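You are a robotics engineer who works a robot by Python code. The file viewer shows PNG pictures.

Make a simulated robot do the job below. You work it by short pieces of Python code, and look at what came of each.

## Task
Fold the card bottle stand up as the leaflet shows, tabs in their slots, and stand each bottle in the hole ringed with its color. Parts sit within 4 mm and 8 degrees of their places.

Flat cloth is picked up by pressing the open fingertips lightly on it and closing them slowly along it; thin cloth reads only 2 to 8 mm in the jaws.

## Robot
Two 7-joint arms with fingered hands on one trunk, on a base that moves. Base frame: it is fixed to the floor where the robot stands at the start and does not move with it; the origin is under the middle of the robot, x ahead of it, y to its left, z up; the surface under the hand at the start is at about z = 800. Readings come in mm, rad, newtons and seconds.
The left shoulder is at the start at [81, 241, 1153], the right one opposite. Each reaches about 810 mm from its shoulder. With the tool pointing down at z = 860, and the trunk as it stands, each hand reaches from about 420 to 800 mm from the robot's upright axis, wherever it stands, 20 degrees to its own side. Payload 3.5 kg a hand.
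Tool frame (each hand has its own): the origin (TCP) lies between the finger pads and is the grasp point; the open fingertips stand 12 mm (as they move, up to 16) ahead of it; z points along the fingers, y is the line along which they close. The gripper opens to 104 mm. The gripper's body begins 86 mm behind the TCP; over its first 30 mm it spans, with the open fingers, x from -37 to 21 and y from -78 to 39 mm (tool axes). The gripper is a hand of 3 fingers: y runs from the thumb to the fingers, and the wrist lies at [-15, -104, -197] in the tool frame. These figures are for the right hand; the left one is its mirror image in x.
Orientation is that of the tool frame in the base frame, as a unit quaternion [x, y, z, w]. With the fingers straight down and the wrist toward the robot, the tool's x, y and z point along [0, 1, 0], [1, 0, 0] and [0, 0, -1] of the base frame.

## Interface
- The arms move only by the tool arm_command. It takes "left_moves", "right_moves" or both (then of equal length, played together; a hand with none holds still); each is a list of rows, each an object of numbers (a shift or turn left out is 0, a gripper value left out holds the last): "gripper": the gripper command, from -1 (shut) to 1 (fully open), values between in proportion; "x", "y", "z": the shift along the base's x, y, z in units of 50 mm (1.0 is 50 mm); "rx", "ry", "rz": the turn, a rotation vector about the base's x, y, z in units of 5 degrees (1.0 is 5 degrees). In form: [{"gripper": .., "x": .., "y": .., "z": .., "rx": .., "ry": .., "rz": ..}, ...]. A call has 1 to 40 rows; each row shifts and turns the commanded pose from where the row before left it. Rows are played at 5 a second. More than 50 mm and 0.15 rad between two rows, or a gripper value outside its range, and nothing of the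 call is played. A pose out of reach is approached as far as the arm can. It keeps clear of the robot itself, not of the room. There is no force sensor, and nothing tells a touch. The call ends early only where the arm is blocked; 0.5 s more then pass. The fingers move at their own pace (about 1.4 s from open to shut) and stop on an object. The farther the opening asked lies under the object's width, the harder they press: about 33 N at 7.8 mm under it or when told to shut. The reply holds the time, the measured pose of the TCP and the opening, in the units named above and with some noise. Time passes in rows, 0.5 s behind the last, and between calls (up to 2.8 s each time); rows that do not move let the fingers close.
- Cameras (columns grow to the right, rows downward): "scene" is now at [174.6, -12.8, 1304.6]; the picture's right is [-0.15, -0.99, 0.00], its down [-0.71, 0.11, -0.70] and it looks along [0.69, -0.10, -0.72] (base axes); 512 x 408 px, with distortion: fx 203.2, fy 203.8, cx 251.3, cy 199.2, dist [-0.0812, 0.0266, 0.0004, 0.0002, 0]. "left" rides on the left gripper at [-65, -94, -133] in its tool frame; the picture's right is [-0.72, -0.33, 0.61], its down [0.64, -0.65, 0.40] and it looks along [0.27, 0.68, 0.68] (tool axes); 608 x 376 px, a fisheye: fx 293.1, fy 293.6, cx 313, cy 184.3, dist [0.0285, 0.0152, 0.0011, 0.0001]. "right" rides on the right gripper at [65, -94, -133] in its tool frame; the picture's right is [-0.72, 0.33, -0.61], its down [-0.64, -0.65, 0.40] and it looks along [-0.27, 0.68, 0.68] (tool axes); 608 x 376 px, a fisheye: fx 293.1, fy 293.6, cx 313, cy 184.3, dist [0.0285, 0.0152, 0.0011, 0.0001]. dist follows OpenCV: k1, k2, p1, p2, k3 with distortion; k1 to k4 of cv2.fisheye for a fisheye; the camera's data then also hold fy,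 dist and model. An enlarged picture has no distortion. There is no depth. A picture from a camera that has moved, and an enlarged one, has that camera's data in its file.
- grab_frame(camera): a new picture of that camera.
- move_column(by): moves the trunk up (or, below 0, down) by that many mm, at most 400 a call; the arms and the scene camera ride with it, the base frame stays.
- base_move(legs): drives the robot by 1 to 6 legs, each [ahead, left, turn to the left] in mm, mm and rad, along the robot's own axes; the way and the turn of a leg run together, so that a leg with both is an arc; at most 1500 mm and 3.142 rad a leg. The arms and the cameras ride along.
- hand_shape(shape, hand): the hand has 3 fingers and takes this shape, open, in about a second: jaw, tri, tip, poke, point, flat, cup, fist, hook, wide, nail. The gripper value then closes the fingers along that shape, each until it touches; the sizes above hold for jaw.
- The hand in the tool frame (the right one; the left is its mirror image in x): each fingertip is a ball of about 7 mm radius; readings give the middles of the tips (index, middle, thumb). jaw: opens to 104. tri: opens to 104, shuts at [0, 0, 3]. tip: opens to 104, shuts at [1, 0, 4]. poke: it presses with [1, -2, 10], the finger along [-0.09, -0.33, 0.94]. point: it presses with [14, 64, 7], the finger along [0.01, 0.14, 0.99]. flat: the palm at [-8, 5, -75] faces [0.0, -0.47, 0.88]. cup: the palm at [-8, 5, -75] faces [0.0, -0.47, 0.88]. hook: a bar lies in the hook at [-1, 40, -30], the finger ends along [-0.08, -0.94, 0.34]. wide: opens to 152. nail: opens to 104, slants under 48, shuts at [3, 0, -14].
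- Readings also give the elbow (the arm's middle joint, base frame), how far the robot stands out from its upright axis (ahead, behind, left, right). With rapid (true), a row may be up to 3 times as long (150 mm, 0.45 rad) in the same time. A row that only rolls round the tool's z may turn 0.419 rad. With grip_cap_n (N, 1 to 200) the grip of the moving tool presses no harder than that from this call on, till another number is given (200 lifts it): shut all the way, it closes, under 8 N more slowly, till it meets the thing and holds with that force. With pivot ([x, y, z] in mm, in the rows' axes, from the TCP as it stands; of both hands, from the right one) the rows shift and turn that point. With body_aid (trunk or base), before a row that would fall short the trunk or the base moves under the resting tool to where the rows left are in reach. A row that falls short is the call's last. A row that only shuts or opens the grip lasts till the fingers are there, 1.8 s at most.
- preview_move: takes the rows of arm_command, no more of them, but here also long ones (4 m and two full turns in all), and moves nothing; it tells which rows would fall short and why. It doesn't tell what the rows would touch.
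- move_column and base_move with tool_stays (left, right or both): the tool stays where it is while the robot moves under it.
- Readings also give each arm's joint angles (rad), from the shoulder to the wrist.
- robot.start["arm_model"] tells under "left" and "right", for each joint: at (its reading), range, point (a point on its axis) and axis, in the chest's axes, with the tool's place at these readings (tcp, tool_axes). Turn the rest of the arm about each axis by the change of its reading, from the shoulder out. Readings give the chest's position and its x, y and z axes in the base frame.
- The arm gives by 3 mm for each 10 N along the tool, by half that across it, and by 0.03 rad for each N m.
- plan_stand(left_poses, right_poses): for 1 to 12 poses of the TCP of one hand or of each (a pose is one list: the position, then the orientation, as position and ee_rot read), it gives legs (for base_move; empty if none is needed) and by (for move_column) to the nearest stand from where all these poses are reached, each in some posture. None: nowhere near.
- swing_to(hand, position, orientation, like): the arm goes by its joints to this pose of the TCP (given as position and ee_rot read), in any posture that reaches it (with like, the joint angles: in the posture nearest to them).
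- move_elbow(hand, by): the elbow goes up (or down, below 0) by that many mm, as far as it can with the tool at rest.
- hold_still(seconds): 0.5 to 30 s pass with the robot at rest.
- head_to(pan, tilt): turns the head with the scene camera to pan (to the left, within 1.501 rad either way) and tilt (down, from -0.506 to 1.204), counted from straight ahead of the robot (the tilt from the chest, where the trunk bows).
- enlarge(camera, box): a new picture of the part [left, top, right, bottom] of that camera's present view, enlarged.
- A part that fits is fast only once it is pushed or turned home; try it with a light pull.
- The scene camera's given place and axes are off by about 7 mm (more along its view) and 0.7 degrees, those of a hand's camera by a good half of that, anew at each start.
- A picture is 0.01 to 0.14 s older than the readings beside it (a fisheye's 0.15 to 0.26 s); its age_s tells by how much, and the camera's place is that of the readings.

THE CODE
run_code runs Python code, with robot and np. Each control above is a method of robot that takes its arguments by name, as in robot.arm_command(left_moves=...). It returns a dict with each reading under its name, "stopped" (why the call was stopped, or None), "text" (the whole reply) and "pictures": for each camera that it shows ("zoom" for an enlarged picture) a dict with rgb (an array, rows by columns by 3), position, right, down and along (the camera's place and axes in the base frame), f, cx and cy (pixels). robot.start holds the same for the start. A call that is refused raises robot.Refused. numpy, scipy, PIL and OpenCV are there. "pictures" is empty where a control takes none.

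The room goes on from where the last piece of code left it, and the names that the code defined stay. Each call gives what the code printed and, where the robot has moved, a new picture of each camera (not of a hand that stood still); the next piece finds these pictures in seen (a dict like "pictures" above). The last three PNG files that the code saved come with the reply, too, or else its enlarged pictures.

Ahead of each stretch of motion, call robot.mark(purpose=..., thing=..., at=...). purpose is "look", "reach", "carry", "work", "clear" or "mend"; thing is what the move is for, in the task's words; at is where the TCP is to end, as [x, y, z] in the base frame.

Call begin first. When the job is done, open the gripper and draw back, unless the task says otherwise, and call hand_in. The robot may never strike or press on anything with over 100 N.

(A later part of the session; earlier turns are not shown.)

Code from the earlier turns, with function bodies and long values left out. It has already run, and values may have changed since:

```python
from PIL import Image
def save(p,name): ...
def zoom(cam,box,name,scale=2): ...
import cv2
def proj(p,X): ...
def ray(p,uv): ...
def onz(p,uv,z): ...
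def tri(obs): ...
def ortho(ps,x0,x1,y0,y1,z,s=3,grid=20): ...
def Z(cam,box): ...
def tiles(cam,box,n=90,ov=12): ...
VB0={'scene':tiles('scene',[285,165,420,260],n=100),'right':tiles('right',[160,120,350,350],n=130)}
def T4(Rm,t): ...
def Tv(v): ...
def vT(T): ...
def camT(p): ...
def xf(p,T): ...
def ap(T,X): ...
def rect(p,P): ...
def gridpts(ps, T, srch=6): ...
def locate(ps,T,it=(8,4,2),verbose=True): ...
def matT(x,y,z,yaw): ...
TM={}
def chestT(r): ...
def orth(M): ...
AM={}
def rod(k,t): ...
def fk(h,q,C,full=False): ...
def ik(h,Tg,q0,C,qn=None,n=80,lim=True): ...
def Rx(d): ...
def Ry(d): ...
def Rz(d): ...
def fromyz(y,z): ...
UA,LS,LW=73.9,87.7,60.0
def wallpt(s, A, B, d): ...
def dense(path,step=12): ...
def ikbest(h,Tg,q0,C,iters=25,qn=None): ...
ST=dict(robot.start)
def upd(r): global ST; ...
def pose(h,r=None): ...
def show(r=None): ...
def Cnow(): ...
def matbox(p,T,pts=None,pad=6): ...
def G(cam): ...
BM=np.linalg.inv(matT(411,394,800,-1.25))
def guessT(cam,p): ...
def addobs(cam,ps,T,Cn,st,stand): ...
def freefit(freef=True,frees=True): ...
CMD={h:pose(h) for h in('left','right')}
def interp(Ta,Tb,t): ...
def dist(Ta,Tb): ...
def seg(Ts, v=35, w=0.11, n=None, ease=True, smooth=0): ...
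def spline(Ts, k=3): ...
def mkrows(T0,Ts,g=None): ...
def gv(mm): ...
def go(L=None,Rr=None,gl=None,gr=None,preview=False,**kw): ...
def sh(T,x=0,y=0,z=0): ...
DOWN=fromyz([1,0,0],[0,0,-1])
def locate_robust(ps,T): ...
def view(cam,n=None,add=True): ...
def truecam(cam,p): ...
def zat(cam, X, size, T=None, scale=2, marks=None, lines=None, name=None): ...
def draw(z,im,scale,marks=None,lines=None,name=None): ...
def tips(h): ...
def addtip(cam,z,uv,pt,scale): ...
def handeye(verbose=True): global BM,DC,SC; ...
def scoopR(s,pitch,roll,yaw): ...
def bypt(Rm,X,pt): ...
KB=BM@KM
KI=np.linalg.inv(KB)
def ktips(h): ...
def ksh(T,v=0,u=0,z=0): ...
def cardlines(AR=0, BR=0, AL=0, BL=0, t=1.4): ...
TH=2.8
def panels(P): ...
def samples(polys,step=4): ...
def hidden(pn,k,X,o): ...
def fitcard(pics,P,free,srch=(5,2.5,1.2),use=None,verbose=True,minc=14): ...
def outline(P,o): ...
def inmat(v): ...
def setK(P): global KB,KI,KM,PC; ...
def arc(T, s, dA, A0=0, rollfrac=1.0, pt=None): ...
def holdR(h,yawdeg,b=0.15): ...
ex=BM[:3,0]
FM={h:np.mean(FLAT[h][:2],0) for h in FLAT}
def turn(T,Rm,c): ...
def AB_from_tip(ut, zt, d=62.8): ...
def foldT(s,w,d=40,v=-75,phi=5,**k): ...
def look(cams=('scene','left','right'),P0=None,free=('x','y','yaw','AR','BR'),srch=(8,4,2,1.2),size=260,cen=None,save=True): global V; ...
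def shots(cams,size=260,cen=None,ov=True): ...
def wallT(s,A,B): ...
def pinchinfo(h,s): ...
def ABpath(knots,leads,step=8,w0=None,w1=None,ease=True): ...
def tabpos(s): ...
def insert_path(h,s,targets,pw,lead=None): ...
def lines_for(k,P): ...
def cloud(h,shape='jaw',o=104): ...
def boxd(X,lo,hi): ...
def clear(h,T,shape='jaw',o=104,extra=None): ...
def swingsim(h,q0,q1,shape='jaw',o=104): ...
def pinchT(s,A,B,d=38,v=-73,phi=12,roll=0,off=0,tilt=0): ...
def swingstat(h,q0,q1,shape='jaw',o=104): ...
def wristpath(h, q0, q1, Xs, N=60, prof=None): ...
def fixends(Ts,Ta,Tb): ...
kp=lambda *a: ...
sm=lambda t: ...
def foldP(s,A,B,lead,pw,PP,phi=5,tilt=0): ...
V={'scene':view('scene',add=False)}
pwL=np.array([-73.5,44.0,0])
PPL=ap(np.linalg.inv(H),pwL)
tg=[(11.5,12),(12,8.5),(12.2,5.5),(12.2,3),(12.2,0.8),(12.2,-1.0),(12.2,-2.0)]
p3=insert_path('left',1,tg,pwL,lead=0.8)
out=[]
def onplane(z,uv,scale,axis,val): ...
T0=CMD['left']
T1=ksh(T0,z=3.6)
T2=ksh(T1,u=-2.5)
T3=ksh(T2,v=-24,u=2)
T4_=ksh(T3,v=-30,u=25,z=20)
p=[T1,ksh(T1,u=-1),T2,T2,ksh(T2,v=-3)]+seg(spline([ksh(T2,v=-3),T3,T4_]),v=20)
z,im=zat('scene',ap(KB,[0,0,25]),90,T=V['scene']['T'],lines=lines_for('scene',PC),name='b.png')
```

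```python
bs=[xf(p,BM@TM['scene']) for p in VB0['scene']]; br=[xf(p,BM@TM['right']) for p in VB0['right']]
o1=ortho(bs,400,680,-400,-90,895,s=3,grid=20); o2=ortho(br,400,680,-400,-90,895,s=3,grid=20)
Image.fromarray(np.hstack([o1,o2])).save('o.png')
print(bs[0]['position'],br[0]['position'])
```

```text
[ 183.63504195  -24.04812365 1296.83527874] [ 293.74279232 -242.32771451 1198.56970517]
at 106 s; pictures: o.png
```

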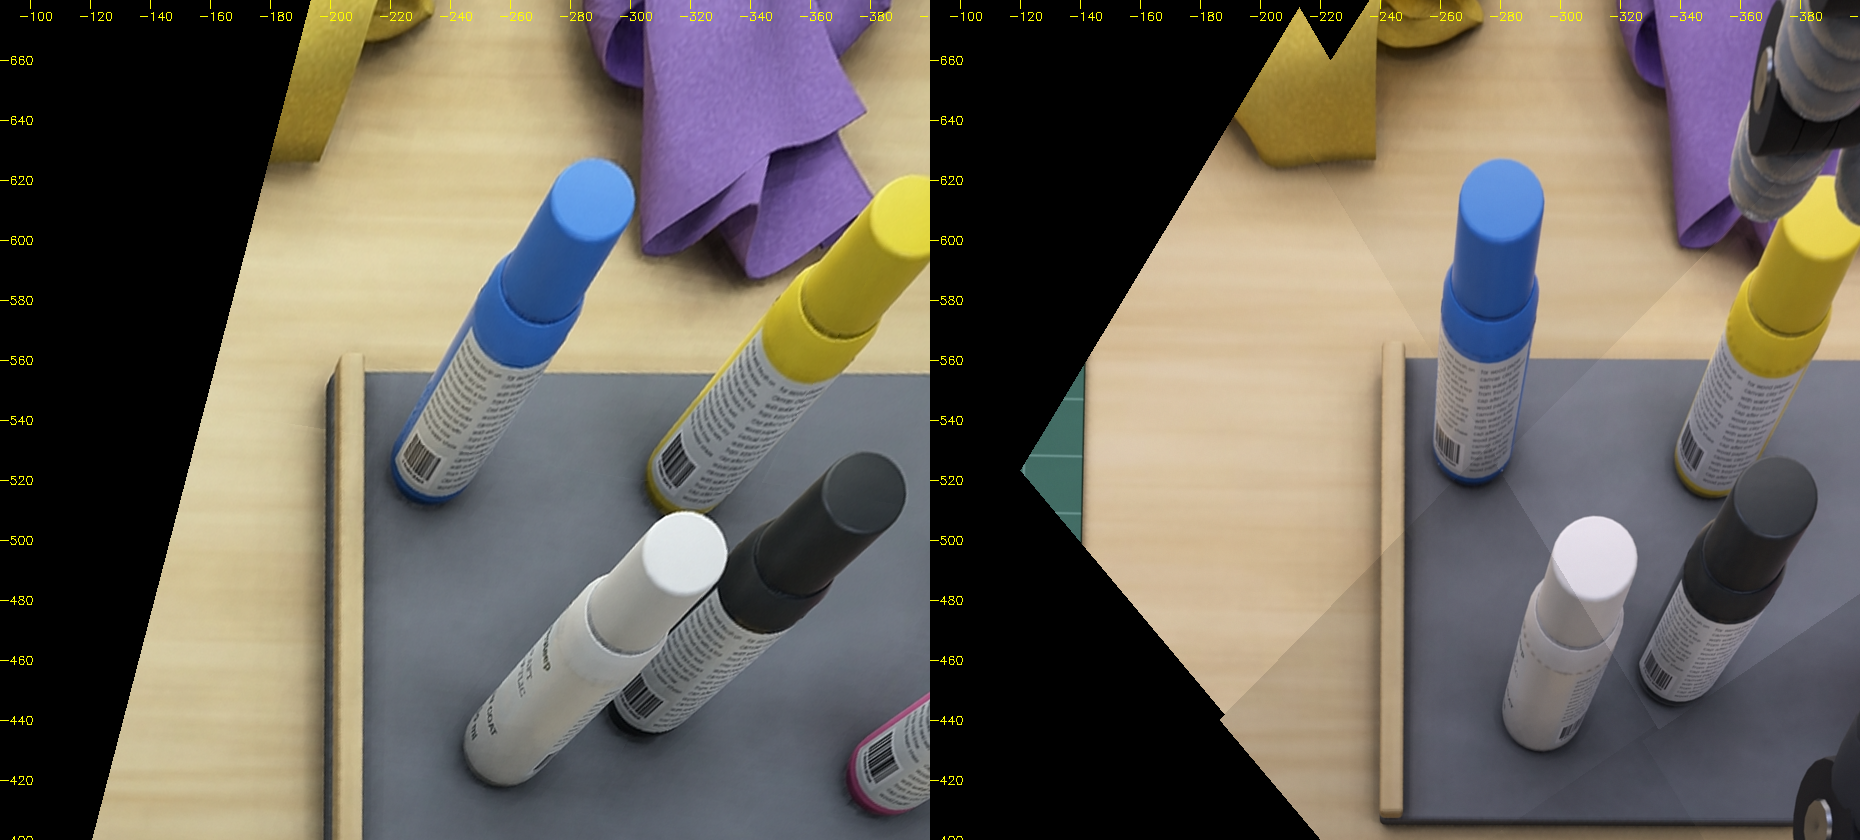

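```python
c=ap(CMD['right'],FM['right']); ey=BM[:3,1]
TS=sh(turn(CMD['right'],Rz(-2),c),*(70*ex+4*ey))
PARK=turn(CMD['left'],Rx(-60),CMD['left'][:3,3]); PARK[:3,3]=[230,640,1010]
pl=seg(spline([CMD['left'],sh(interp(CMD['left'],PARK,0.35),x=-5),PARK]),v=40,w=0.12); n=len(pl)
pr=seg([CMD['right'],TS],n=n); print(n,[clear('left',T,o=15) for T in pl])
r=go(L=pl,Rr=pr,preview=True)
if 'every row' in r['text']:
    robot.mark(purpose='carry',thing='card bottle stand (back onto the mat)',at=TS[:3,3].round().tolist())
    go(L=pl,Rr=pr,gl=1.0)
    V={k:view(k,add=False) for k in('scene',)}
    z,im=zat('scene',ap(KB,[65,0,25]),100,T=V['scene']['T'],lines=lines_for('scene',dict(PC,x=PC['x']+68,y=PC['y']+4)),name='b.png')
```

```text
12 [(89, 40), (103, 58), (120, 87), (137, 120), (153, 154), (170, 188), (187, 224), (204, 260), (221, 296), (238, 333), (250, 359), (255, 366)]
every row is in reach
left fingertips at the last pose, as now bent (base frame): [[231.0, 626.0, 1019.0], [230.0, 640.0, 1028.0], [236.0, 647.0, 998.0]]
right fingertips at the last pose, as now bent (base frame): [[543.0, 275.0, 863.0], [569.0, 275.0, 864.0], [496.0, 248.0, 865.0]]
left err [-0.4 -1.6  2.4] [ 0.1 -0.2 -0.1] open 99.0 q [0.613, 1.559, -1.541, 2.049, 1.059, 1.646, -1.005]
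right err [-1.4  0.3  1.3] [ 0.3 -0.   0.4] open 96.1 q [1.143, 0.351, -1.005, 0.798, 1.99, -0.744, -1.36]
n 130 rms 0.069 cam in mat [-375.7 -138.6  497. ] mat in nominal [396.9 410.1 804.8] [ 0.01  0.48 -0.63]
at 109 s; pictures: scene, right, left, b.png
```

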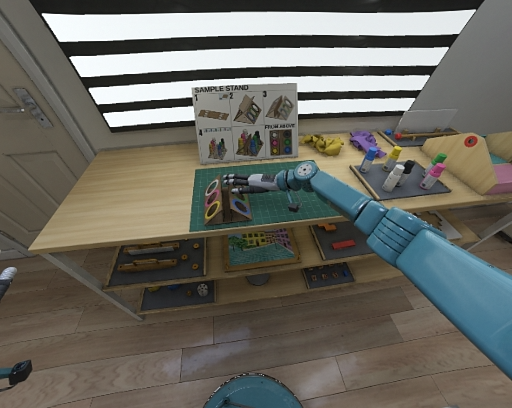

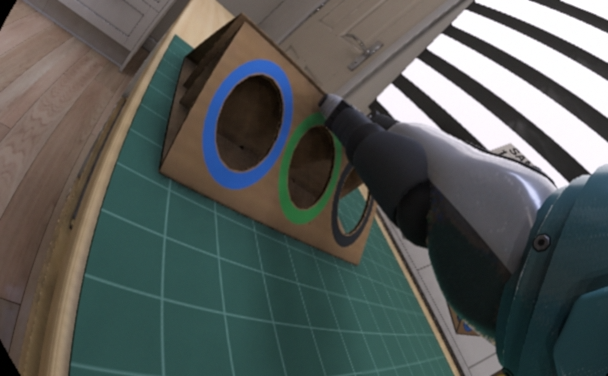

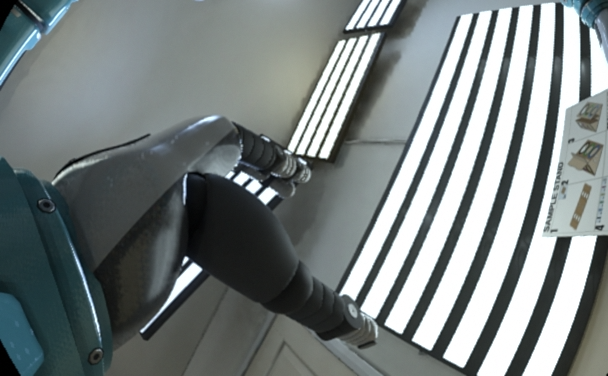

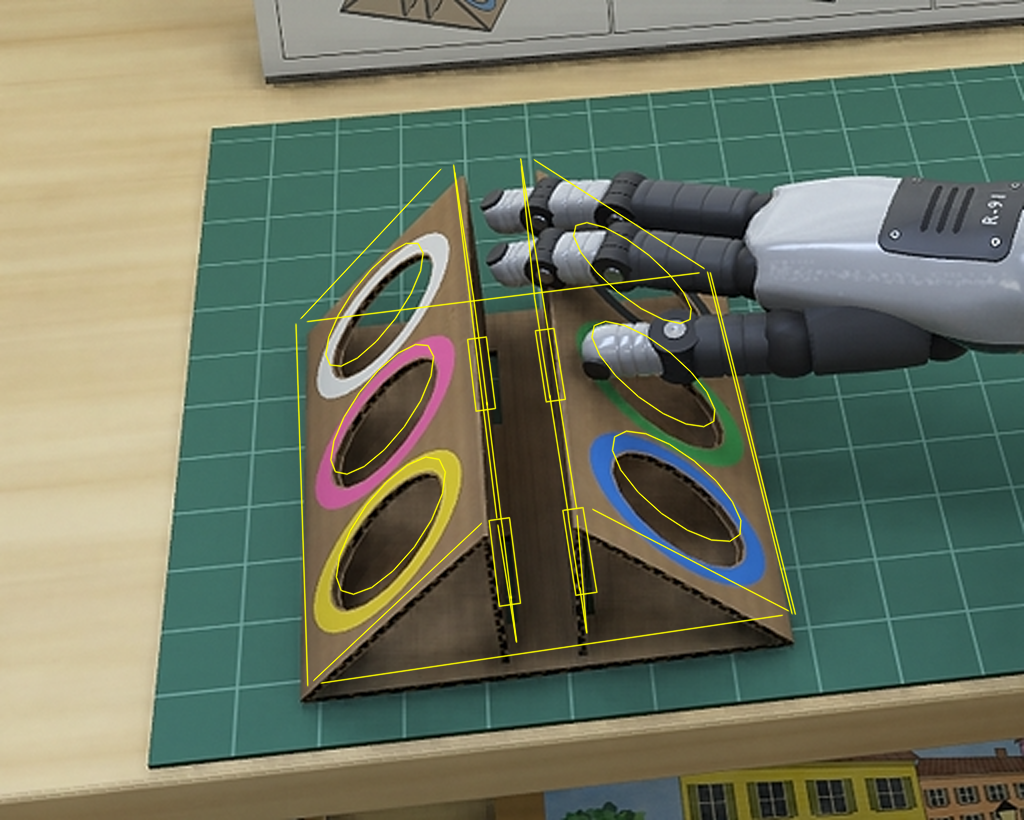

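```python
look(cams=('scene','right'),P0=dict(PC,x=99,y=-119,yaw=1),free=('x','y','yaw','AL','AR'),save=False)
b1=[xf(p,BM@V['scene']['T']) for p in tiles('scene',[345,138,455,200],n=70)]
ZC=908.5
o1=ortho(bs,420,640,-560,-250,ZC,s=3,grid=20); o2=ortho(b1,420,640,-560,-250,ZC,s=3,grid=20); o3=ortho(br,420,640,-560,-250,ZC,s=3,grid=20)
Image.fromarray(o1).save('a.png');Image.fromarray(o2).save('b.png');Image.fromarray(o3).save('c.png')
```

```text
n 130 rms 0.068 cam in mat [-375.7 -138.6  497. ] mat in nominal [396.9 410.1 804.8] [ 0.01  0.48 -0.63]
n 79 rms 0.059 cam in mat [ -14.  -294.4   80.5] mat in nominal [413.4 399.  797. ] [-0.3  -0.08 -1.19]
{'x': 99.33, 'y': -118.14, 'yaw': 0.85, 'AR': 134.62, 'BR': 134.7, 'AL': 134.03, 'BL': 135.8} med 0.19 {'base': 134, 'slope-1': 158, 'slope1': 118, 'wall-1': 11, 'wall1': 11}
at 109 s; pictures: a.png, b.png, c.png
```

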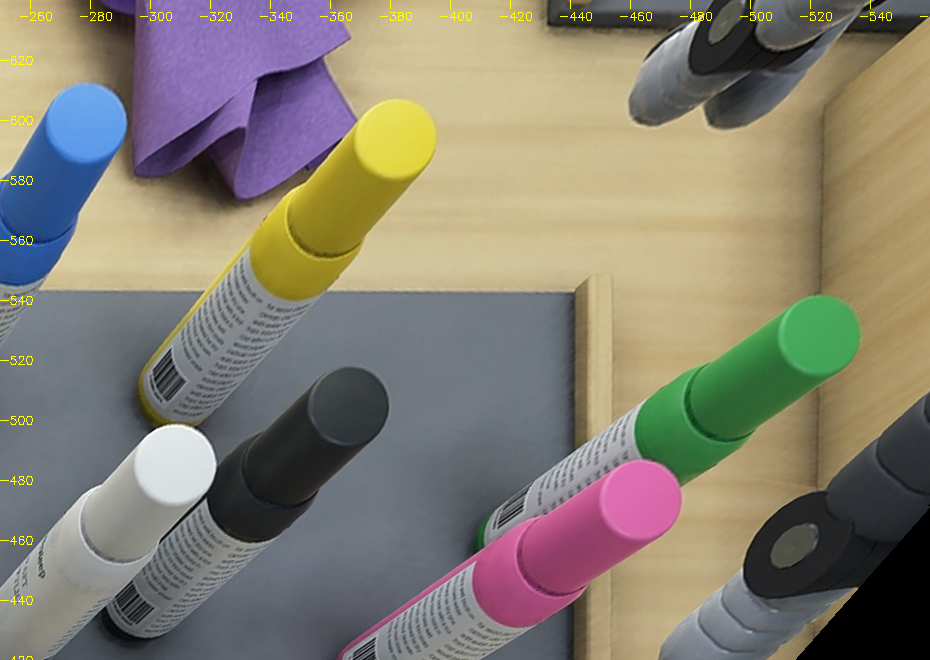

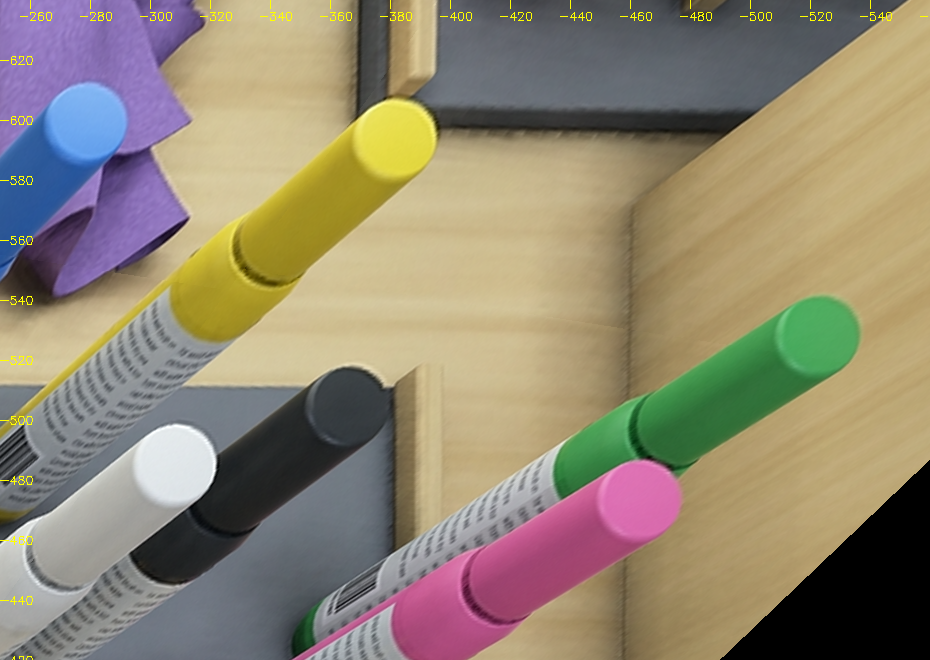

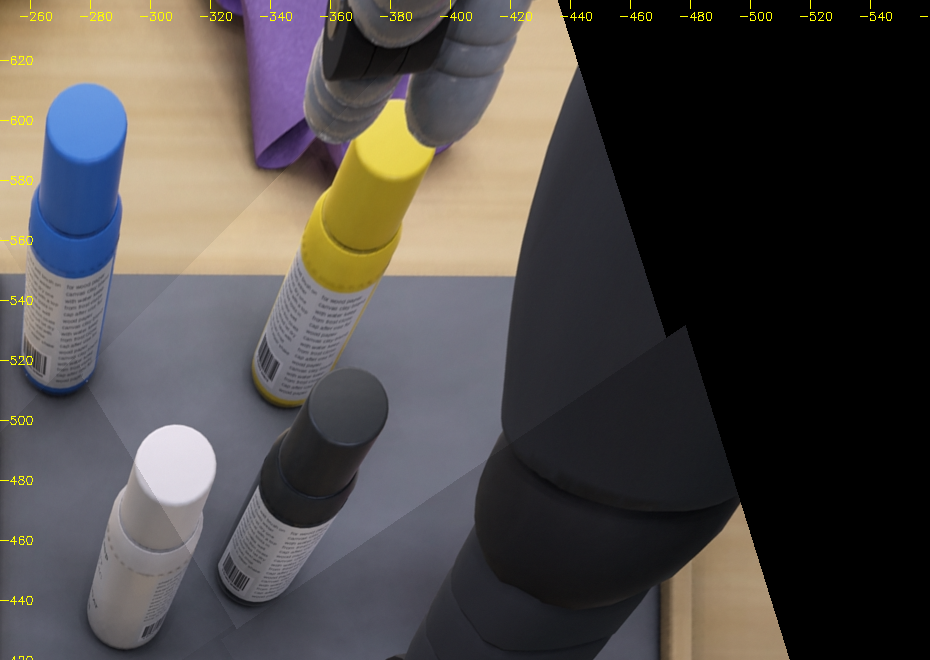

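```python
BOT={'blue':(599,-279),'yellow':(593.7,-381.7),'black':(504.7,-366.3),'white':(485,-308.3),'green':(528,-523),'pink':(473,-463.3)}
def circ(c,r,ax=(0,0,1)):
    ax=np.array(ax,float); a=np.cross(ax,[1,0,0]); a/=np.linalg.norm(a); b=np.cross(ax,a); t=np.linspace(0,2*np.pi,49)[:,None]
    return np.array(c)+r*(np.cos(t)*a+np.sin(t)*b)
HB,RB=103.0,16.5
def botlines(top,ax=(0,0,1)):
    top=np.array(top,float); ax=np.array(ax,float)
    return [circ(top,13.5,ax),circ(top-ax*26,13.5,ax),circ(top-ax*31,RB,ax),circ(top-ax*(HB-1.5),RB,ax)]
for i,nm in enumerate(('white','blue')):
    X=np.r_[BOT[nm],ZC]
    z=max(br,key=lambda p:-np.linalg.norm(proj(p,X-[0,0,70])-304)); im=cv2.resize(z['rgb'],None,fx=2,fy=2,interpolation=cv2.INTER_CUBIC)
    draw(z,im,2,lines=sum([botlines(np.r_[BOT[k],ZC]) for k in BOT],[]),name='ab'[i]+'.png')
HOLE={'black':(51,-1),'green':(0,-1),'blue':(-51,-1),'white':(51,1),'pink':(0,1),'yellow':(-51,1)}
def holepos(nm):
    v,s=HOLE[nm]; A=PC['AR'] if s<0 else PC['AL']; return ap(KB,[v,s*(UA+44*np.cos(np.radians(A))),TH])
lo,hi=AM['right']['rng'].T
YP={'white':10,'black':-15,'pink':15,'green':-30,'yellow':-20,'blue':-10}
for bx,by in((0,170),(40,170),(40,130),(70,150)):
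    C=T4(np.eye(3),[bx+150.6,by-287.7,0])@Cnow(); print(bx,by)
    for nm in('white','pink','green','blue'):
        o=[]
        for X,yw in((np.r_[BOT[nm],895],YP[nm]),(np.r_[BOT[nm],1015],YP[nm]),(holepos(nm)+[0,0,210],60),(holepos(nm)+[0,0,90],60)):
            q,e=ikbest('right',T4(Rz(yw)@DOWN,X),np.array([1.3,0.6,-1.1,1.3,0.9,-1.1,0.3]),C,25); o.append('%.2f/%.2f/%.2f'%(e,np.minimum(q-lo,hi-q).min(),q[3]))
        print('  ',nm,o)
```

```text
0 170
   white ['0.00/0.74/1.78', '0.00/0.74/1.78', '0.00/0.33/1.07', '0.00/0.33/1.06']
   pink ['0.00/0.93/1.07', '0.00/0.70/1.07', '0.00/0.41/1.36', '0.00/0.41/1.35']
   green ['0.00/0.90/0.93', '0.00/0.81/0.93', '0.00/0.69/1.62', '0.00/0.69/1.62']
   blue ['0.00/0.99/1.50', '0.00/0.77/1.50', '0.00/0.67/1.84', '0.00/0.68/1.84']
40 170
   white ['0.00/0.60/1.91', '0.00/0.60/1.91', '0.00/0.40/1.30', '0.00/0.40/1.30']
   pink ['0.00/0.68/1.23', '0.00/0.77/1.23', '0.00/0.45/1.54', '0.00/0.45/1.54']
   green ['0.00/1.11/1.14', '0.00/0.83/1.14', '0.00/0.72/1.80', '0.00/0.72/1.79']
   blue ['0.00/0.83/1.69', '0.00/0.74/1.69', '0.00/0.52/1.99', '0.00/0.53/1.99']
40 130
   white ['0.00/0.48/2.03', '0.00/0.48/2.03', '0.00/0.26/1.13', '0.00/0.26/1.13']
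   pink ['0.00/0.78/1.44', '0.00/0.85/1.44', '0.00/0.31/1.39', '0.00/0.31/1.38']
   green ['0.00/1.05/1.36', '0.00/0.82/1.36', '0.00/0.60/1.69', '0.00/0.60/1.69']
   blue ['0.00/0.74/1.77', '0.00/0.71/1.77', '0.00/0.61/1.88', '0.00/0.62/1.88']
70 150
   white ['0.00/0.45/2.06', '0.00/0.45/2.06', '0.00/0.36/1.37', '0.00/0.37/1.37']
   pink ['0.00/0.72/1.43', '0.00/0.80/1.43', '0.00/0.40/1.59', '0.00/0.40/1.59']
   green ['0.00/0.96/1.37', '0.00/0.88/1.37', '0.00/0.65/1.86', '0.00/0.65/1.86']
   blue ['0.00/0.65/1.86', '0.00/0.65/1.86', '0.00/0.47/2.04', '0.00/0.48/2.04']
at 109 s; pictures: a.png, b.png
```

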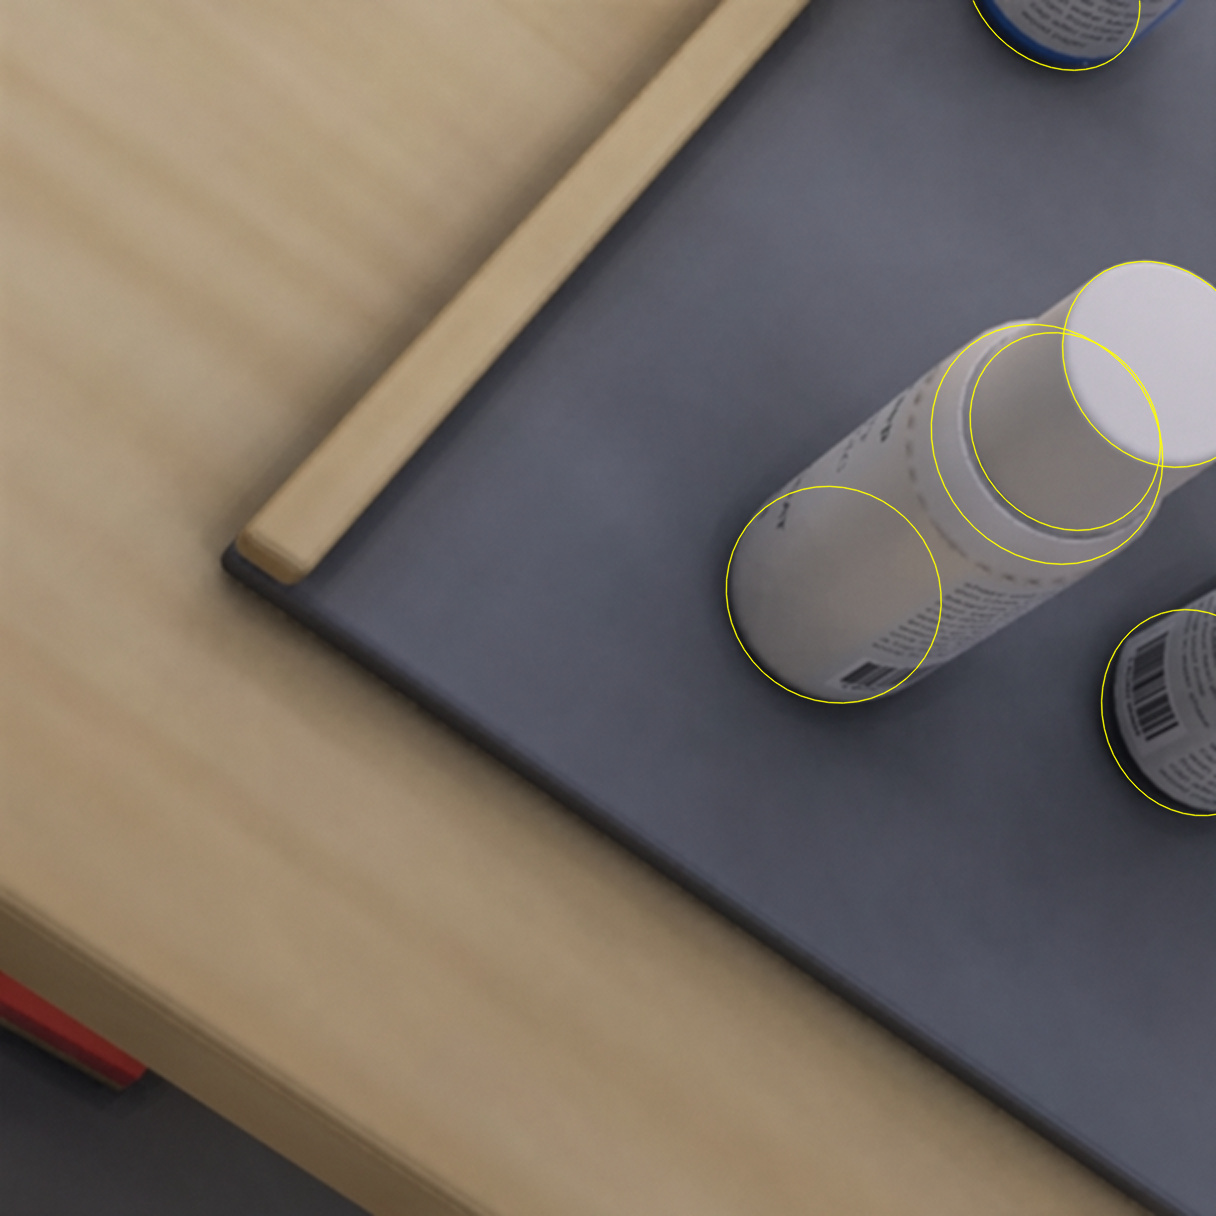

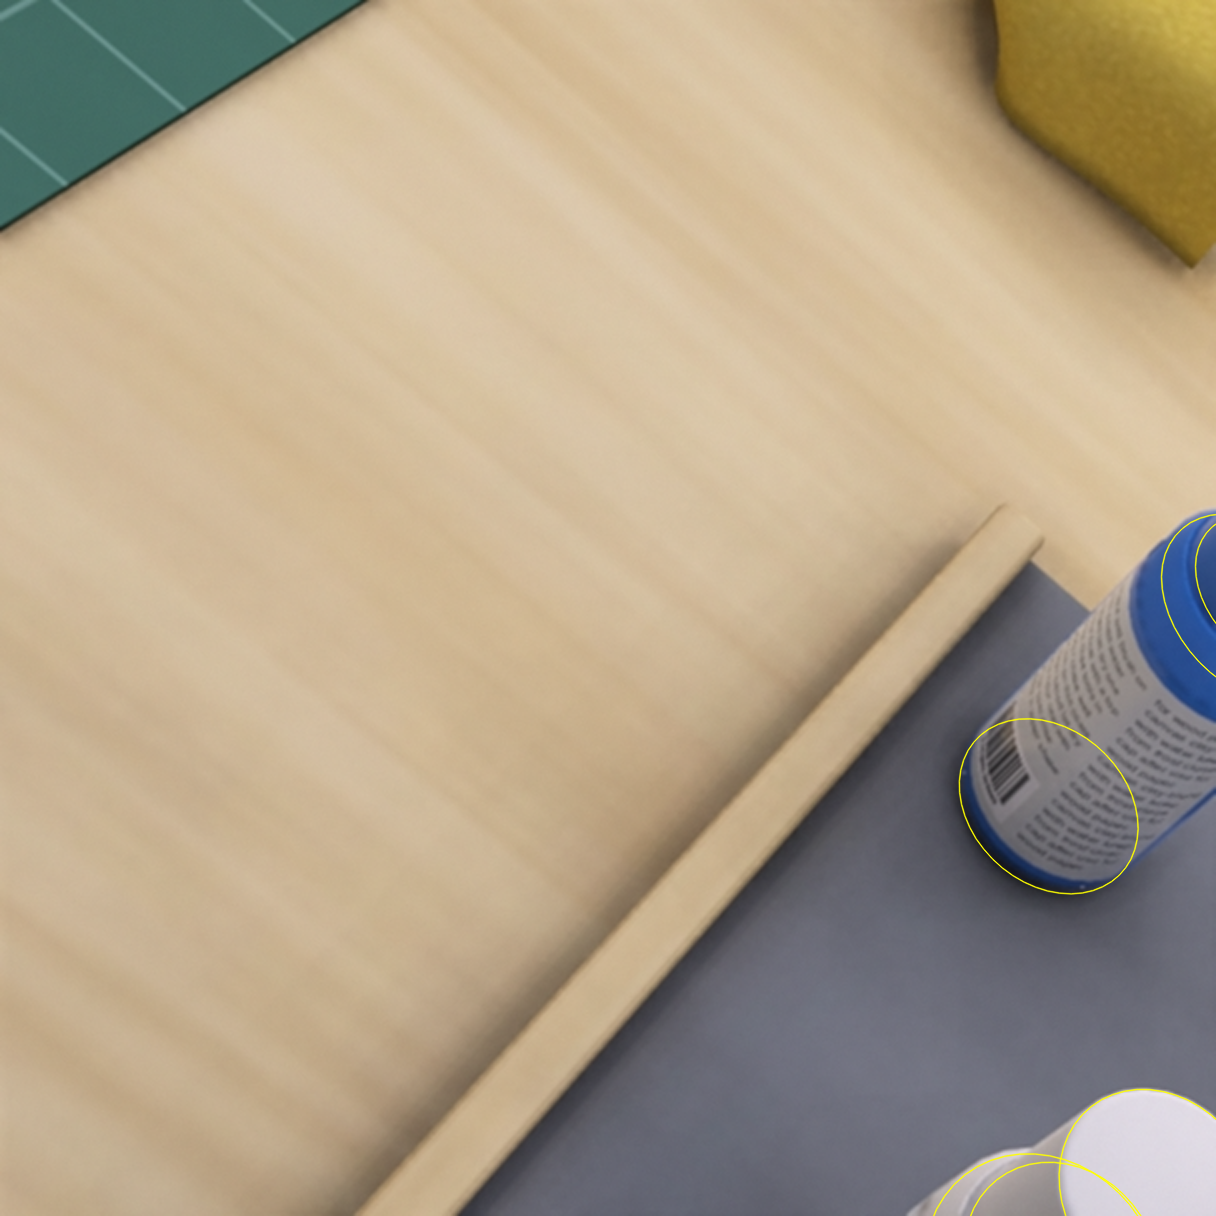

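```python
DB=np.array([170.6,-117.7,0])
TW=T4(Rz(YP['white'])@DOWN,np.r_[BOT['white'],975]-DB)
T0=CMD['right']; Tu=sh(T0,z=45); Tm=interp(T0,TW,0.3); Tm[2,3]=930
pr=seg(spline([T0,Tu,Tm,TW]),v=45,w=0.125); print(len(pr),[clear('right',T,'flat') for T in pr])
r=go(Rr=pr,preview=True)
if 'every row' in r['text']:
    robot.mark(purpose='reach',thing='white bottle',at=[485,-308,893])
    go(Rr=pr)
    upd(robot.hand_shape(shape='jaw',hand='right')); print(ST['time'])
    b0=np.array(ST['robot x, y, heading']); P0={h:pose(h) for h in CMD}
    r=upd(robot.base_move(legs=[[170,-119,0]])); print(r['text'])
```

```text
14 [(62, 14), (93, 39), (121, 69), (145, 102), (158, 135), (167, 169), (172, 201), (176, 232), (179, 264), (181, 296), (182, 331), (184, 367), (185, 391), (186, 402)]
every row is in reach
right fingertips at the last pose, as now bent (base frame): [[405.0, -164.0, 998.0], [420.0, -182.0, 994.0], [363.0, -141.0, 1021.0]]
right err [-0.7 -1.5 -1.7] [ 0.2 -0.3  0.1] open 0.0 q [1.393, 1.669, -1.194, 1.866, 1.59, -0.941, 0.038]
113.4
time: 115.4
left_position: [400.8, 523.8, 1011.9]
left_ee_rot: [0.565, 0.271, 0.672, 0.394]
left_opening: 99.0
left_shape: jaw
left_fingertips: [[-7.0, 58.5, 3.1], [11.5, 58.3, 3.6], [0.0, -59.1, 1.4]]
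left_joint angles: [0.613, 1.555, -1.541, 2.047, 1.059, 1.646, -1.005]
left_elbow: [116.9, 716.8, 1122.9]
right_position: [487.2, -305.6, 972.6]
right_ee_rot: [0.641, 0.768, 0.002, 0.0]
right_opening: 101.6
right_shape: jaw
right_fingertips: [[5.7, 59.3, 2.4], [-10.6, 58.7, 1.8], [-0.5, -60.2, 0.5]]
right_joint angles: [1.393, 1.669, -1.194, 1.866, 1.588, -0.941, 0.038]
right_elbow: [106.5, -370.7, 1164.9]
trunk travel left (down, up): [-251.0, 503.0]
robot x, y, heading: [21.1, 174.6, 0.01]
stands out: [540.0, 240.0, 604.0, 599.0]
chest position: [83.7, 172.9, 1156.0]
chest axes: [[0.9854, 0.0064, -0.1704], [-0.0065, 1.0, 0.0002], [0.1704, 0.0009, 0.9854]]
head pan, tilt: [-0.15, 0.801]
at 115 s; pictures: scene, right, left
```

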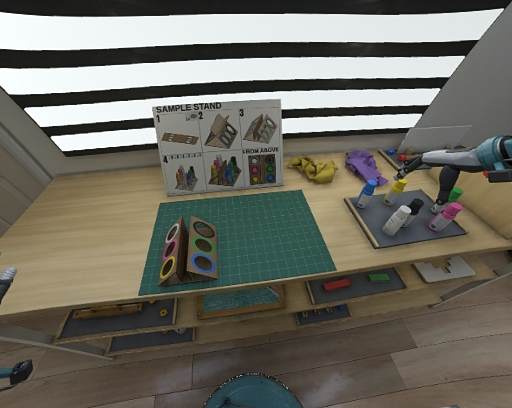

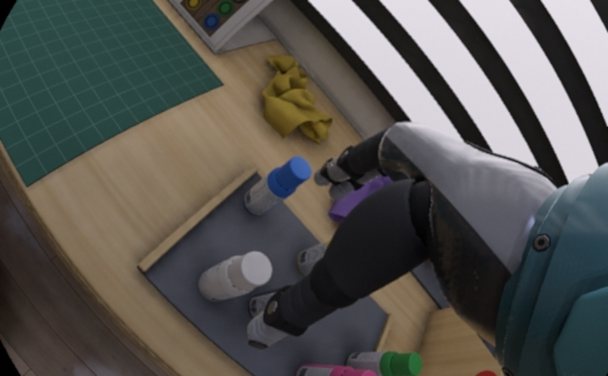

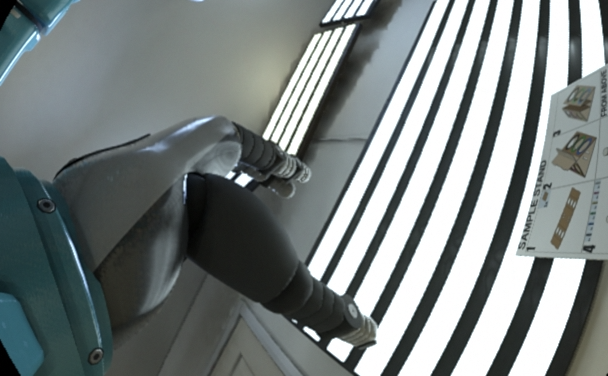

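```python
STAND=2
for h in CMD: CMD[h]=pose(h)
look(cams=('scene',),free=('x','y','yaw','AL','AR'),srch=(4,2,1.2),cen=[0,0,30],size=260)
Tg=guessT('scene',V['scene']['p']); E=BM@V['scene']['T']@np.linalg.inv(BM@Tg); print('offset at stand',(ap(E,KB[:3,3])-KB[:3,3]).round(1),'at tray',(ap(E,[500,-400,900])-[500,-400,900]).round(1))
b1=[xf(p,BM@V['scene']['T']) for p in tiles('scene',[355,170,470,240],n=80)]
o=ortho(b1,420,640,-560,-250,ZC,s=3,grid=20)
for k,(x,y) in BOT.items(): cv2.circle(o,(int((-250-y)*3),int((640-x)*3)),40,(255,0,0),1,cv2.LINE_AA)
Image.fromarray(o).save('a.png')
```

```text
n 208 rms 0.082 cam in mat [-200.4 -249.7  497.7] mat in nominal [395.9 408.5 806.3] [ 0.02  0.46 -0.62]
{'x': 99.77, 'y': -117.75, 'yaw': 0.7, 'AR': 134.42, 'BR': 134.7, 'AL': 134.51, 'BL': 135.8} med 0.21 {'base': 64, 'slope-1': 107, 'slope1': 92, 'wall1': 56, 'wall-1': 30}
offset at stand [ 0.3  0.1 -0.2] at tray [ 0.1  0.1 -0. ]
at 115 s; pictures: v_scene.png, a.png
```

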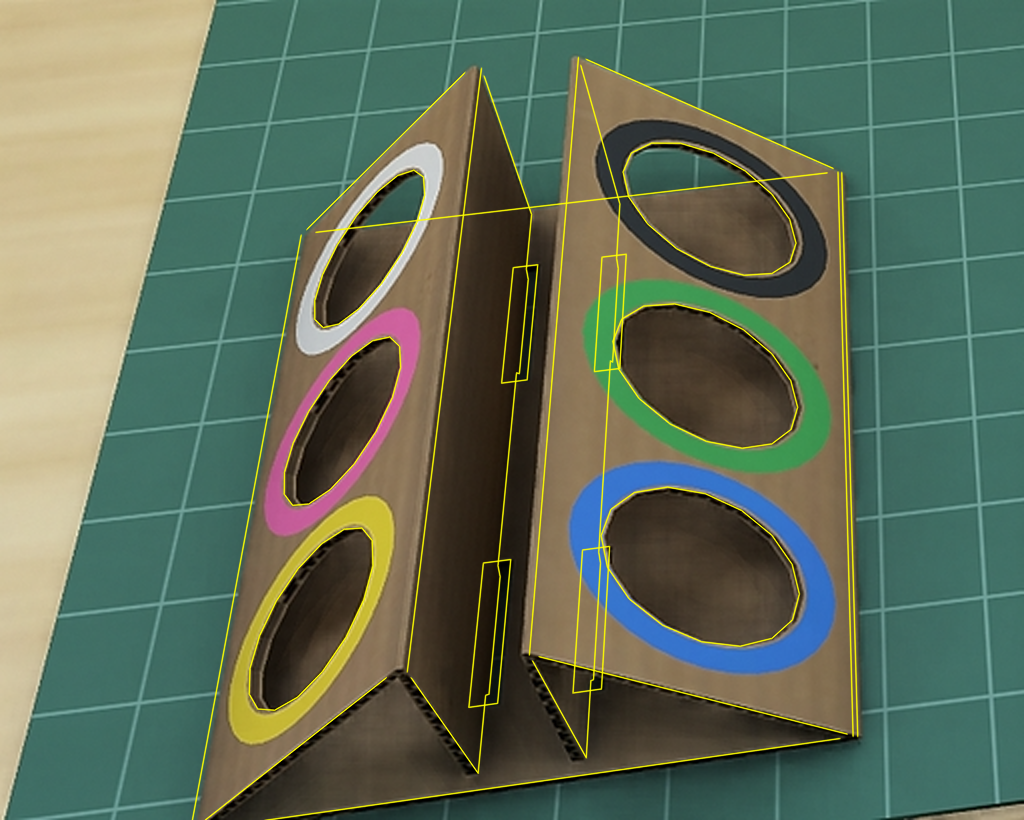

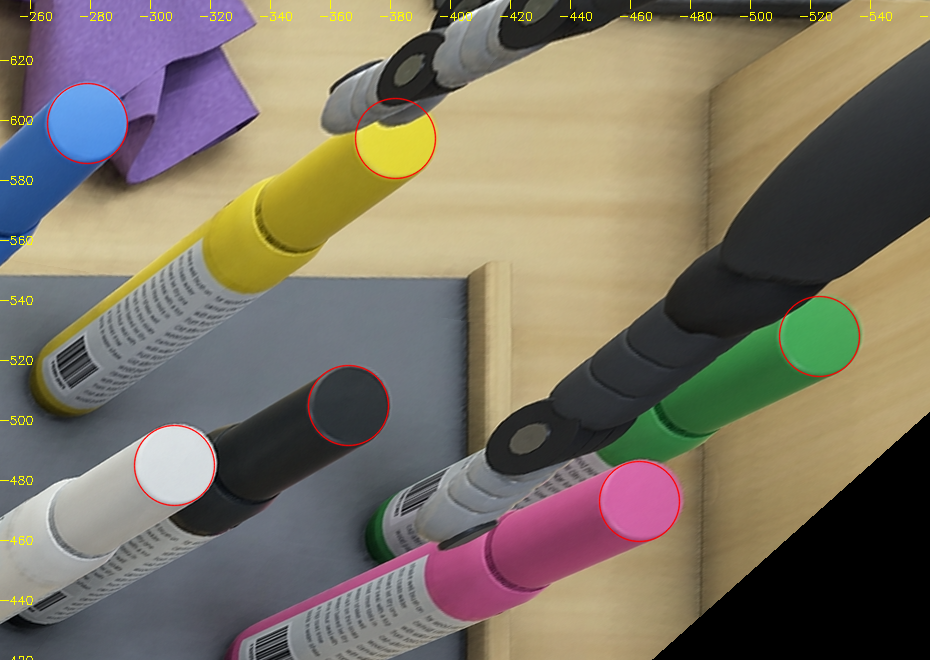

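```python
CAPT=np.array([-1.5,0,0]); ZG=899.0; BIAS=np.zeros(3)
def graspT(nm,dz=0): return sh(bypt(Rz(YP[nm])@DOWN,np.r_[BOT[nm],ZG+dz],CAPT),*(-BIAS))
def close():
    r=upd(robot.arm_command(right_moves=[{'gripper':-1}],grip_cap_n=16)); print('closed',ST['right_opening'],ST['right_fingertips'],ST['right_position'])
robot.mark(purpose='reach',thing='white bottle',at=graspT('white')[:3,3].round().tolist())
p=seg(spline([CMD['right'],graspT('white',35),graspT('white')]),v=16)
go(Rr=p,gr=gv(42)); print(ST['right_fingertips'])
z,im=zat('right',np.r_[BOT['white'],880],170,lines=botlines(np.r_[BOT['white'],ZC]),marks=[(t,7) for t in tips('right')],name='a.png')
```

```text
right err [-0.6 -1.   2.6] [ 0.2 -0.1  0.3] open 40.0 q [1.265, 1.655, -1.316, 1.85, 1.522, -0.702, 0.044]
[[5.4, 23.9, 2.2], [-10.6, 26.9, 3.2], [-0.7, -26.9, 3.1]]
at 117 s; pictures: scene, right, a.png
```

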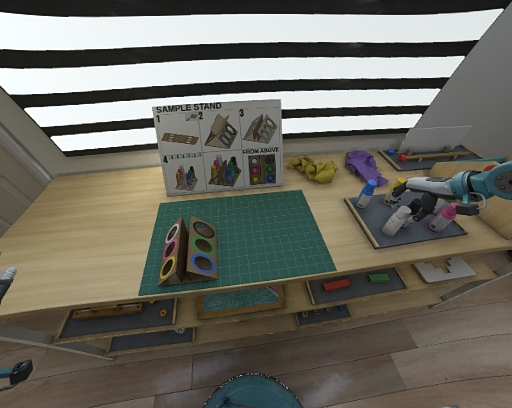

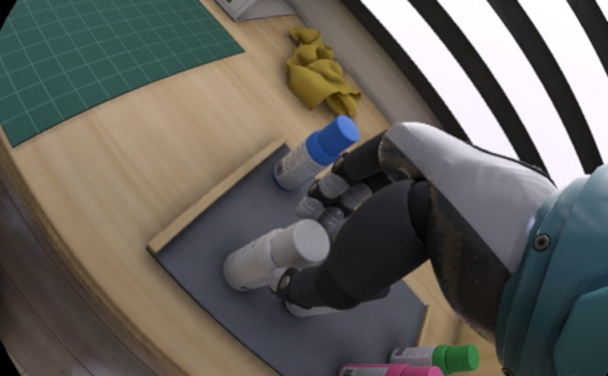

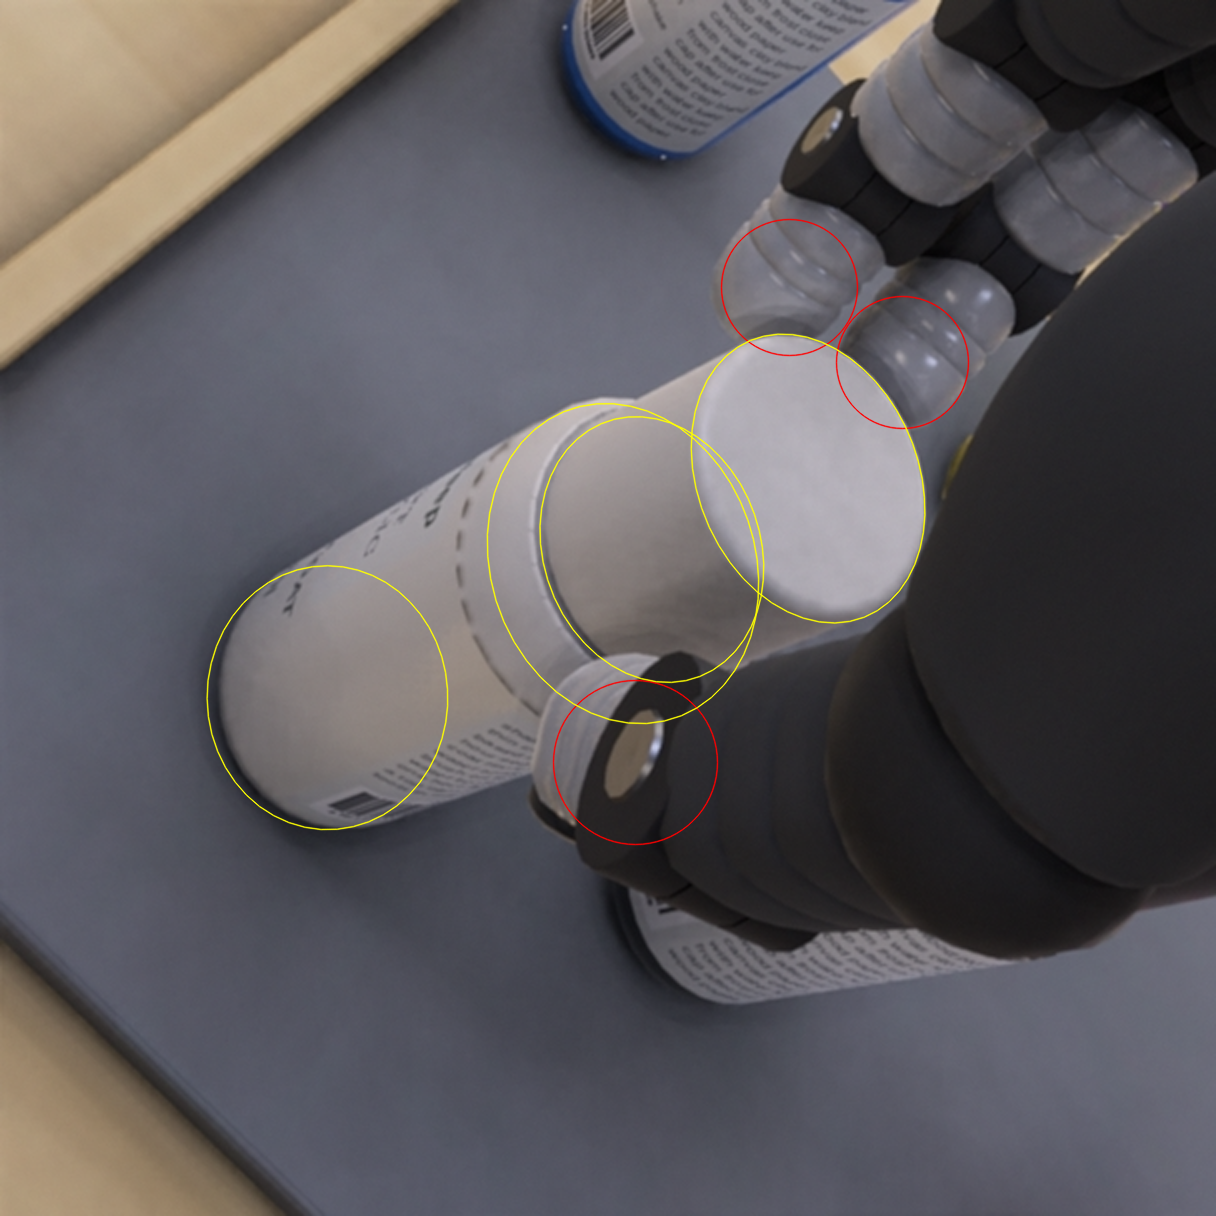

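```python
BIAS=np.array([-0.5,-0.7,2.0])
T=sh(CMD['right'],0.4,0.7,-3)
rows=mkrows(CMD['right'],[T])+[{'gripper':-1}]
upd(robot.arm_command(right_moves=rows,grip_cap_n=16)); CMD['right']=T
print('closed',ST['right_opening'],ST['right_fingertips'],ST['right_position'])
PLACED={}; ONTRAY=set(BOT)
YH=60
def others(nm): return [(np.array(BOT[k]),ZC) for k in ONTRAY if k!=nm]+[(v[:2],906.) for v in PLACED.values()]
def carrypath(nm,inh,hover=872):
    # inh: bottle foot in tool frame
    T0=CMD['right']; Hp=holepos(nm); Rm=Rz(YH)@DOWN
    Te=sh(bypt(Rm,[Hp[0],Hp[1],hover],inh),*(-BIAS))
    def gap(Ts):
        g=1e9
        for T in Ts:
            f=ap(T,inh)+BIAS
            for c,zt in others(nm): g=min(g,max(np.linalg.norm(f[:2]-c)-33,f[2]-zt))
            k=ap(KI,f)
            if abs(k[0])<100 and abs(k[1])<92: g=min(g,k[2]-min(66,1.03*(74-(abs(k[1])-17))+3)+5)
        return g
    for h0,h1 in((60,25),(80,45),(100,60),(125,60),(140,75),(160,90),(175,110)):
        a=interp(T0,Te,0.06); a[:3,3]=T0[:3,3]+[0,0,h0]; b=interp(T0,Te,0.97); b[:3,3]=Te[:3,3]+[0,0,h1]
        d=b[:3,3]-a[:3,3]; a2=interp(a,b,0.25); b2=interp(a,b,0.78)
        Ts=spline([T0,a,a2,b2,b,Te],4); g=gap(seg(Ts,v=8,ease=False))
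        if g>11.5: break
    print('carry heights',h0,h1,'gap',round(g,1))
    p=seg(Ts,v=44,w=0.12); return p
if 22<ST['right_opening']<31:
    ONTRAY.discard('white')
    INH=ap(np.linalg.inv(pose('right')),np.r_[BOT['white'],805]); print(INH)
    p=carrypath('white',INH); r=go(Rr=p,preview=True)
    if 'every row' in r['text']:
        robot.mark(purpose='carry',thing='white bottle',at=(holepos('white')+[0,0,93]).round().tolist())
        go(Rr=p+[p[-1]]); print(len(p),ST['right_fingertips'])
        V={k:view(k,add=False) for k in('scene','right')}
        foot=ap(pose('right'),INH); ls=botlines(foot+[0,0,103.5])
        zat('right',foot+[0,0,10],200,T=V['right']['T'],lines=ls+lines_for('right',PC),name='a.png')
        zat('scene',foot+[0,0,20],90,T=V['scene']['T'],lines=ls+lines_for('scene',PC),name='b.png')
```

```text
closed 22.1 [[5.9, 17.2, 4.6], [-11.1, 16.2, 4.6], [-0.3, -20.5, 2.9]] [486.1, -307.5, 896.6]
[-0.82509651 -1.50651188 91.59399346]
carry heights 60 25 gap 24.6
every row is in reach
right fingertips at the last pose, as now bent (base frame): [[564.0, 339.0, 958.0], [578.0, 329.0, 958.0], [550.0, 303.0, 959.0]]
right err [-1.4 -0.3  1.1] [0.3 0.1 0.1] open 19.8 q [1.583, -0.031, -1.319, 1.234, 1.215, -1.117, 0.197]
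18 [[5.4, 15.9, 3.2], [-11.4, 15.3, 3.9], [-0.5, -19.0, 3.2]]
n 201 rms 0.094 cam in mat [-200.9 -249.3  499.1] mat in nominal [395.7 408.4 806.4] [ 0.04  0.47 -0.61]
n 28 rms 0.088 cam in mat [  46.1 -125.8  298.6] mat in nominal [413.4 396.1 797.1] [-0.21 -0.15 -1.1 ]
at 123 s; pictures: scene, right, a.png, b.png
```

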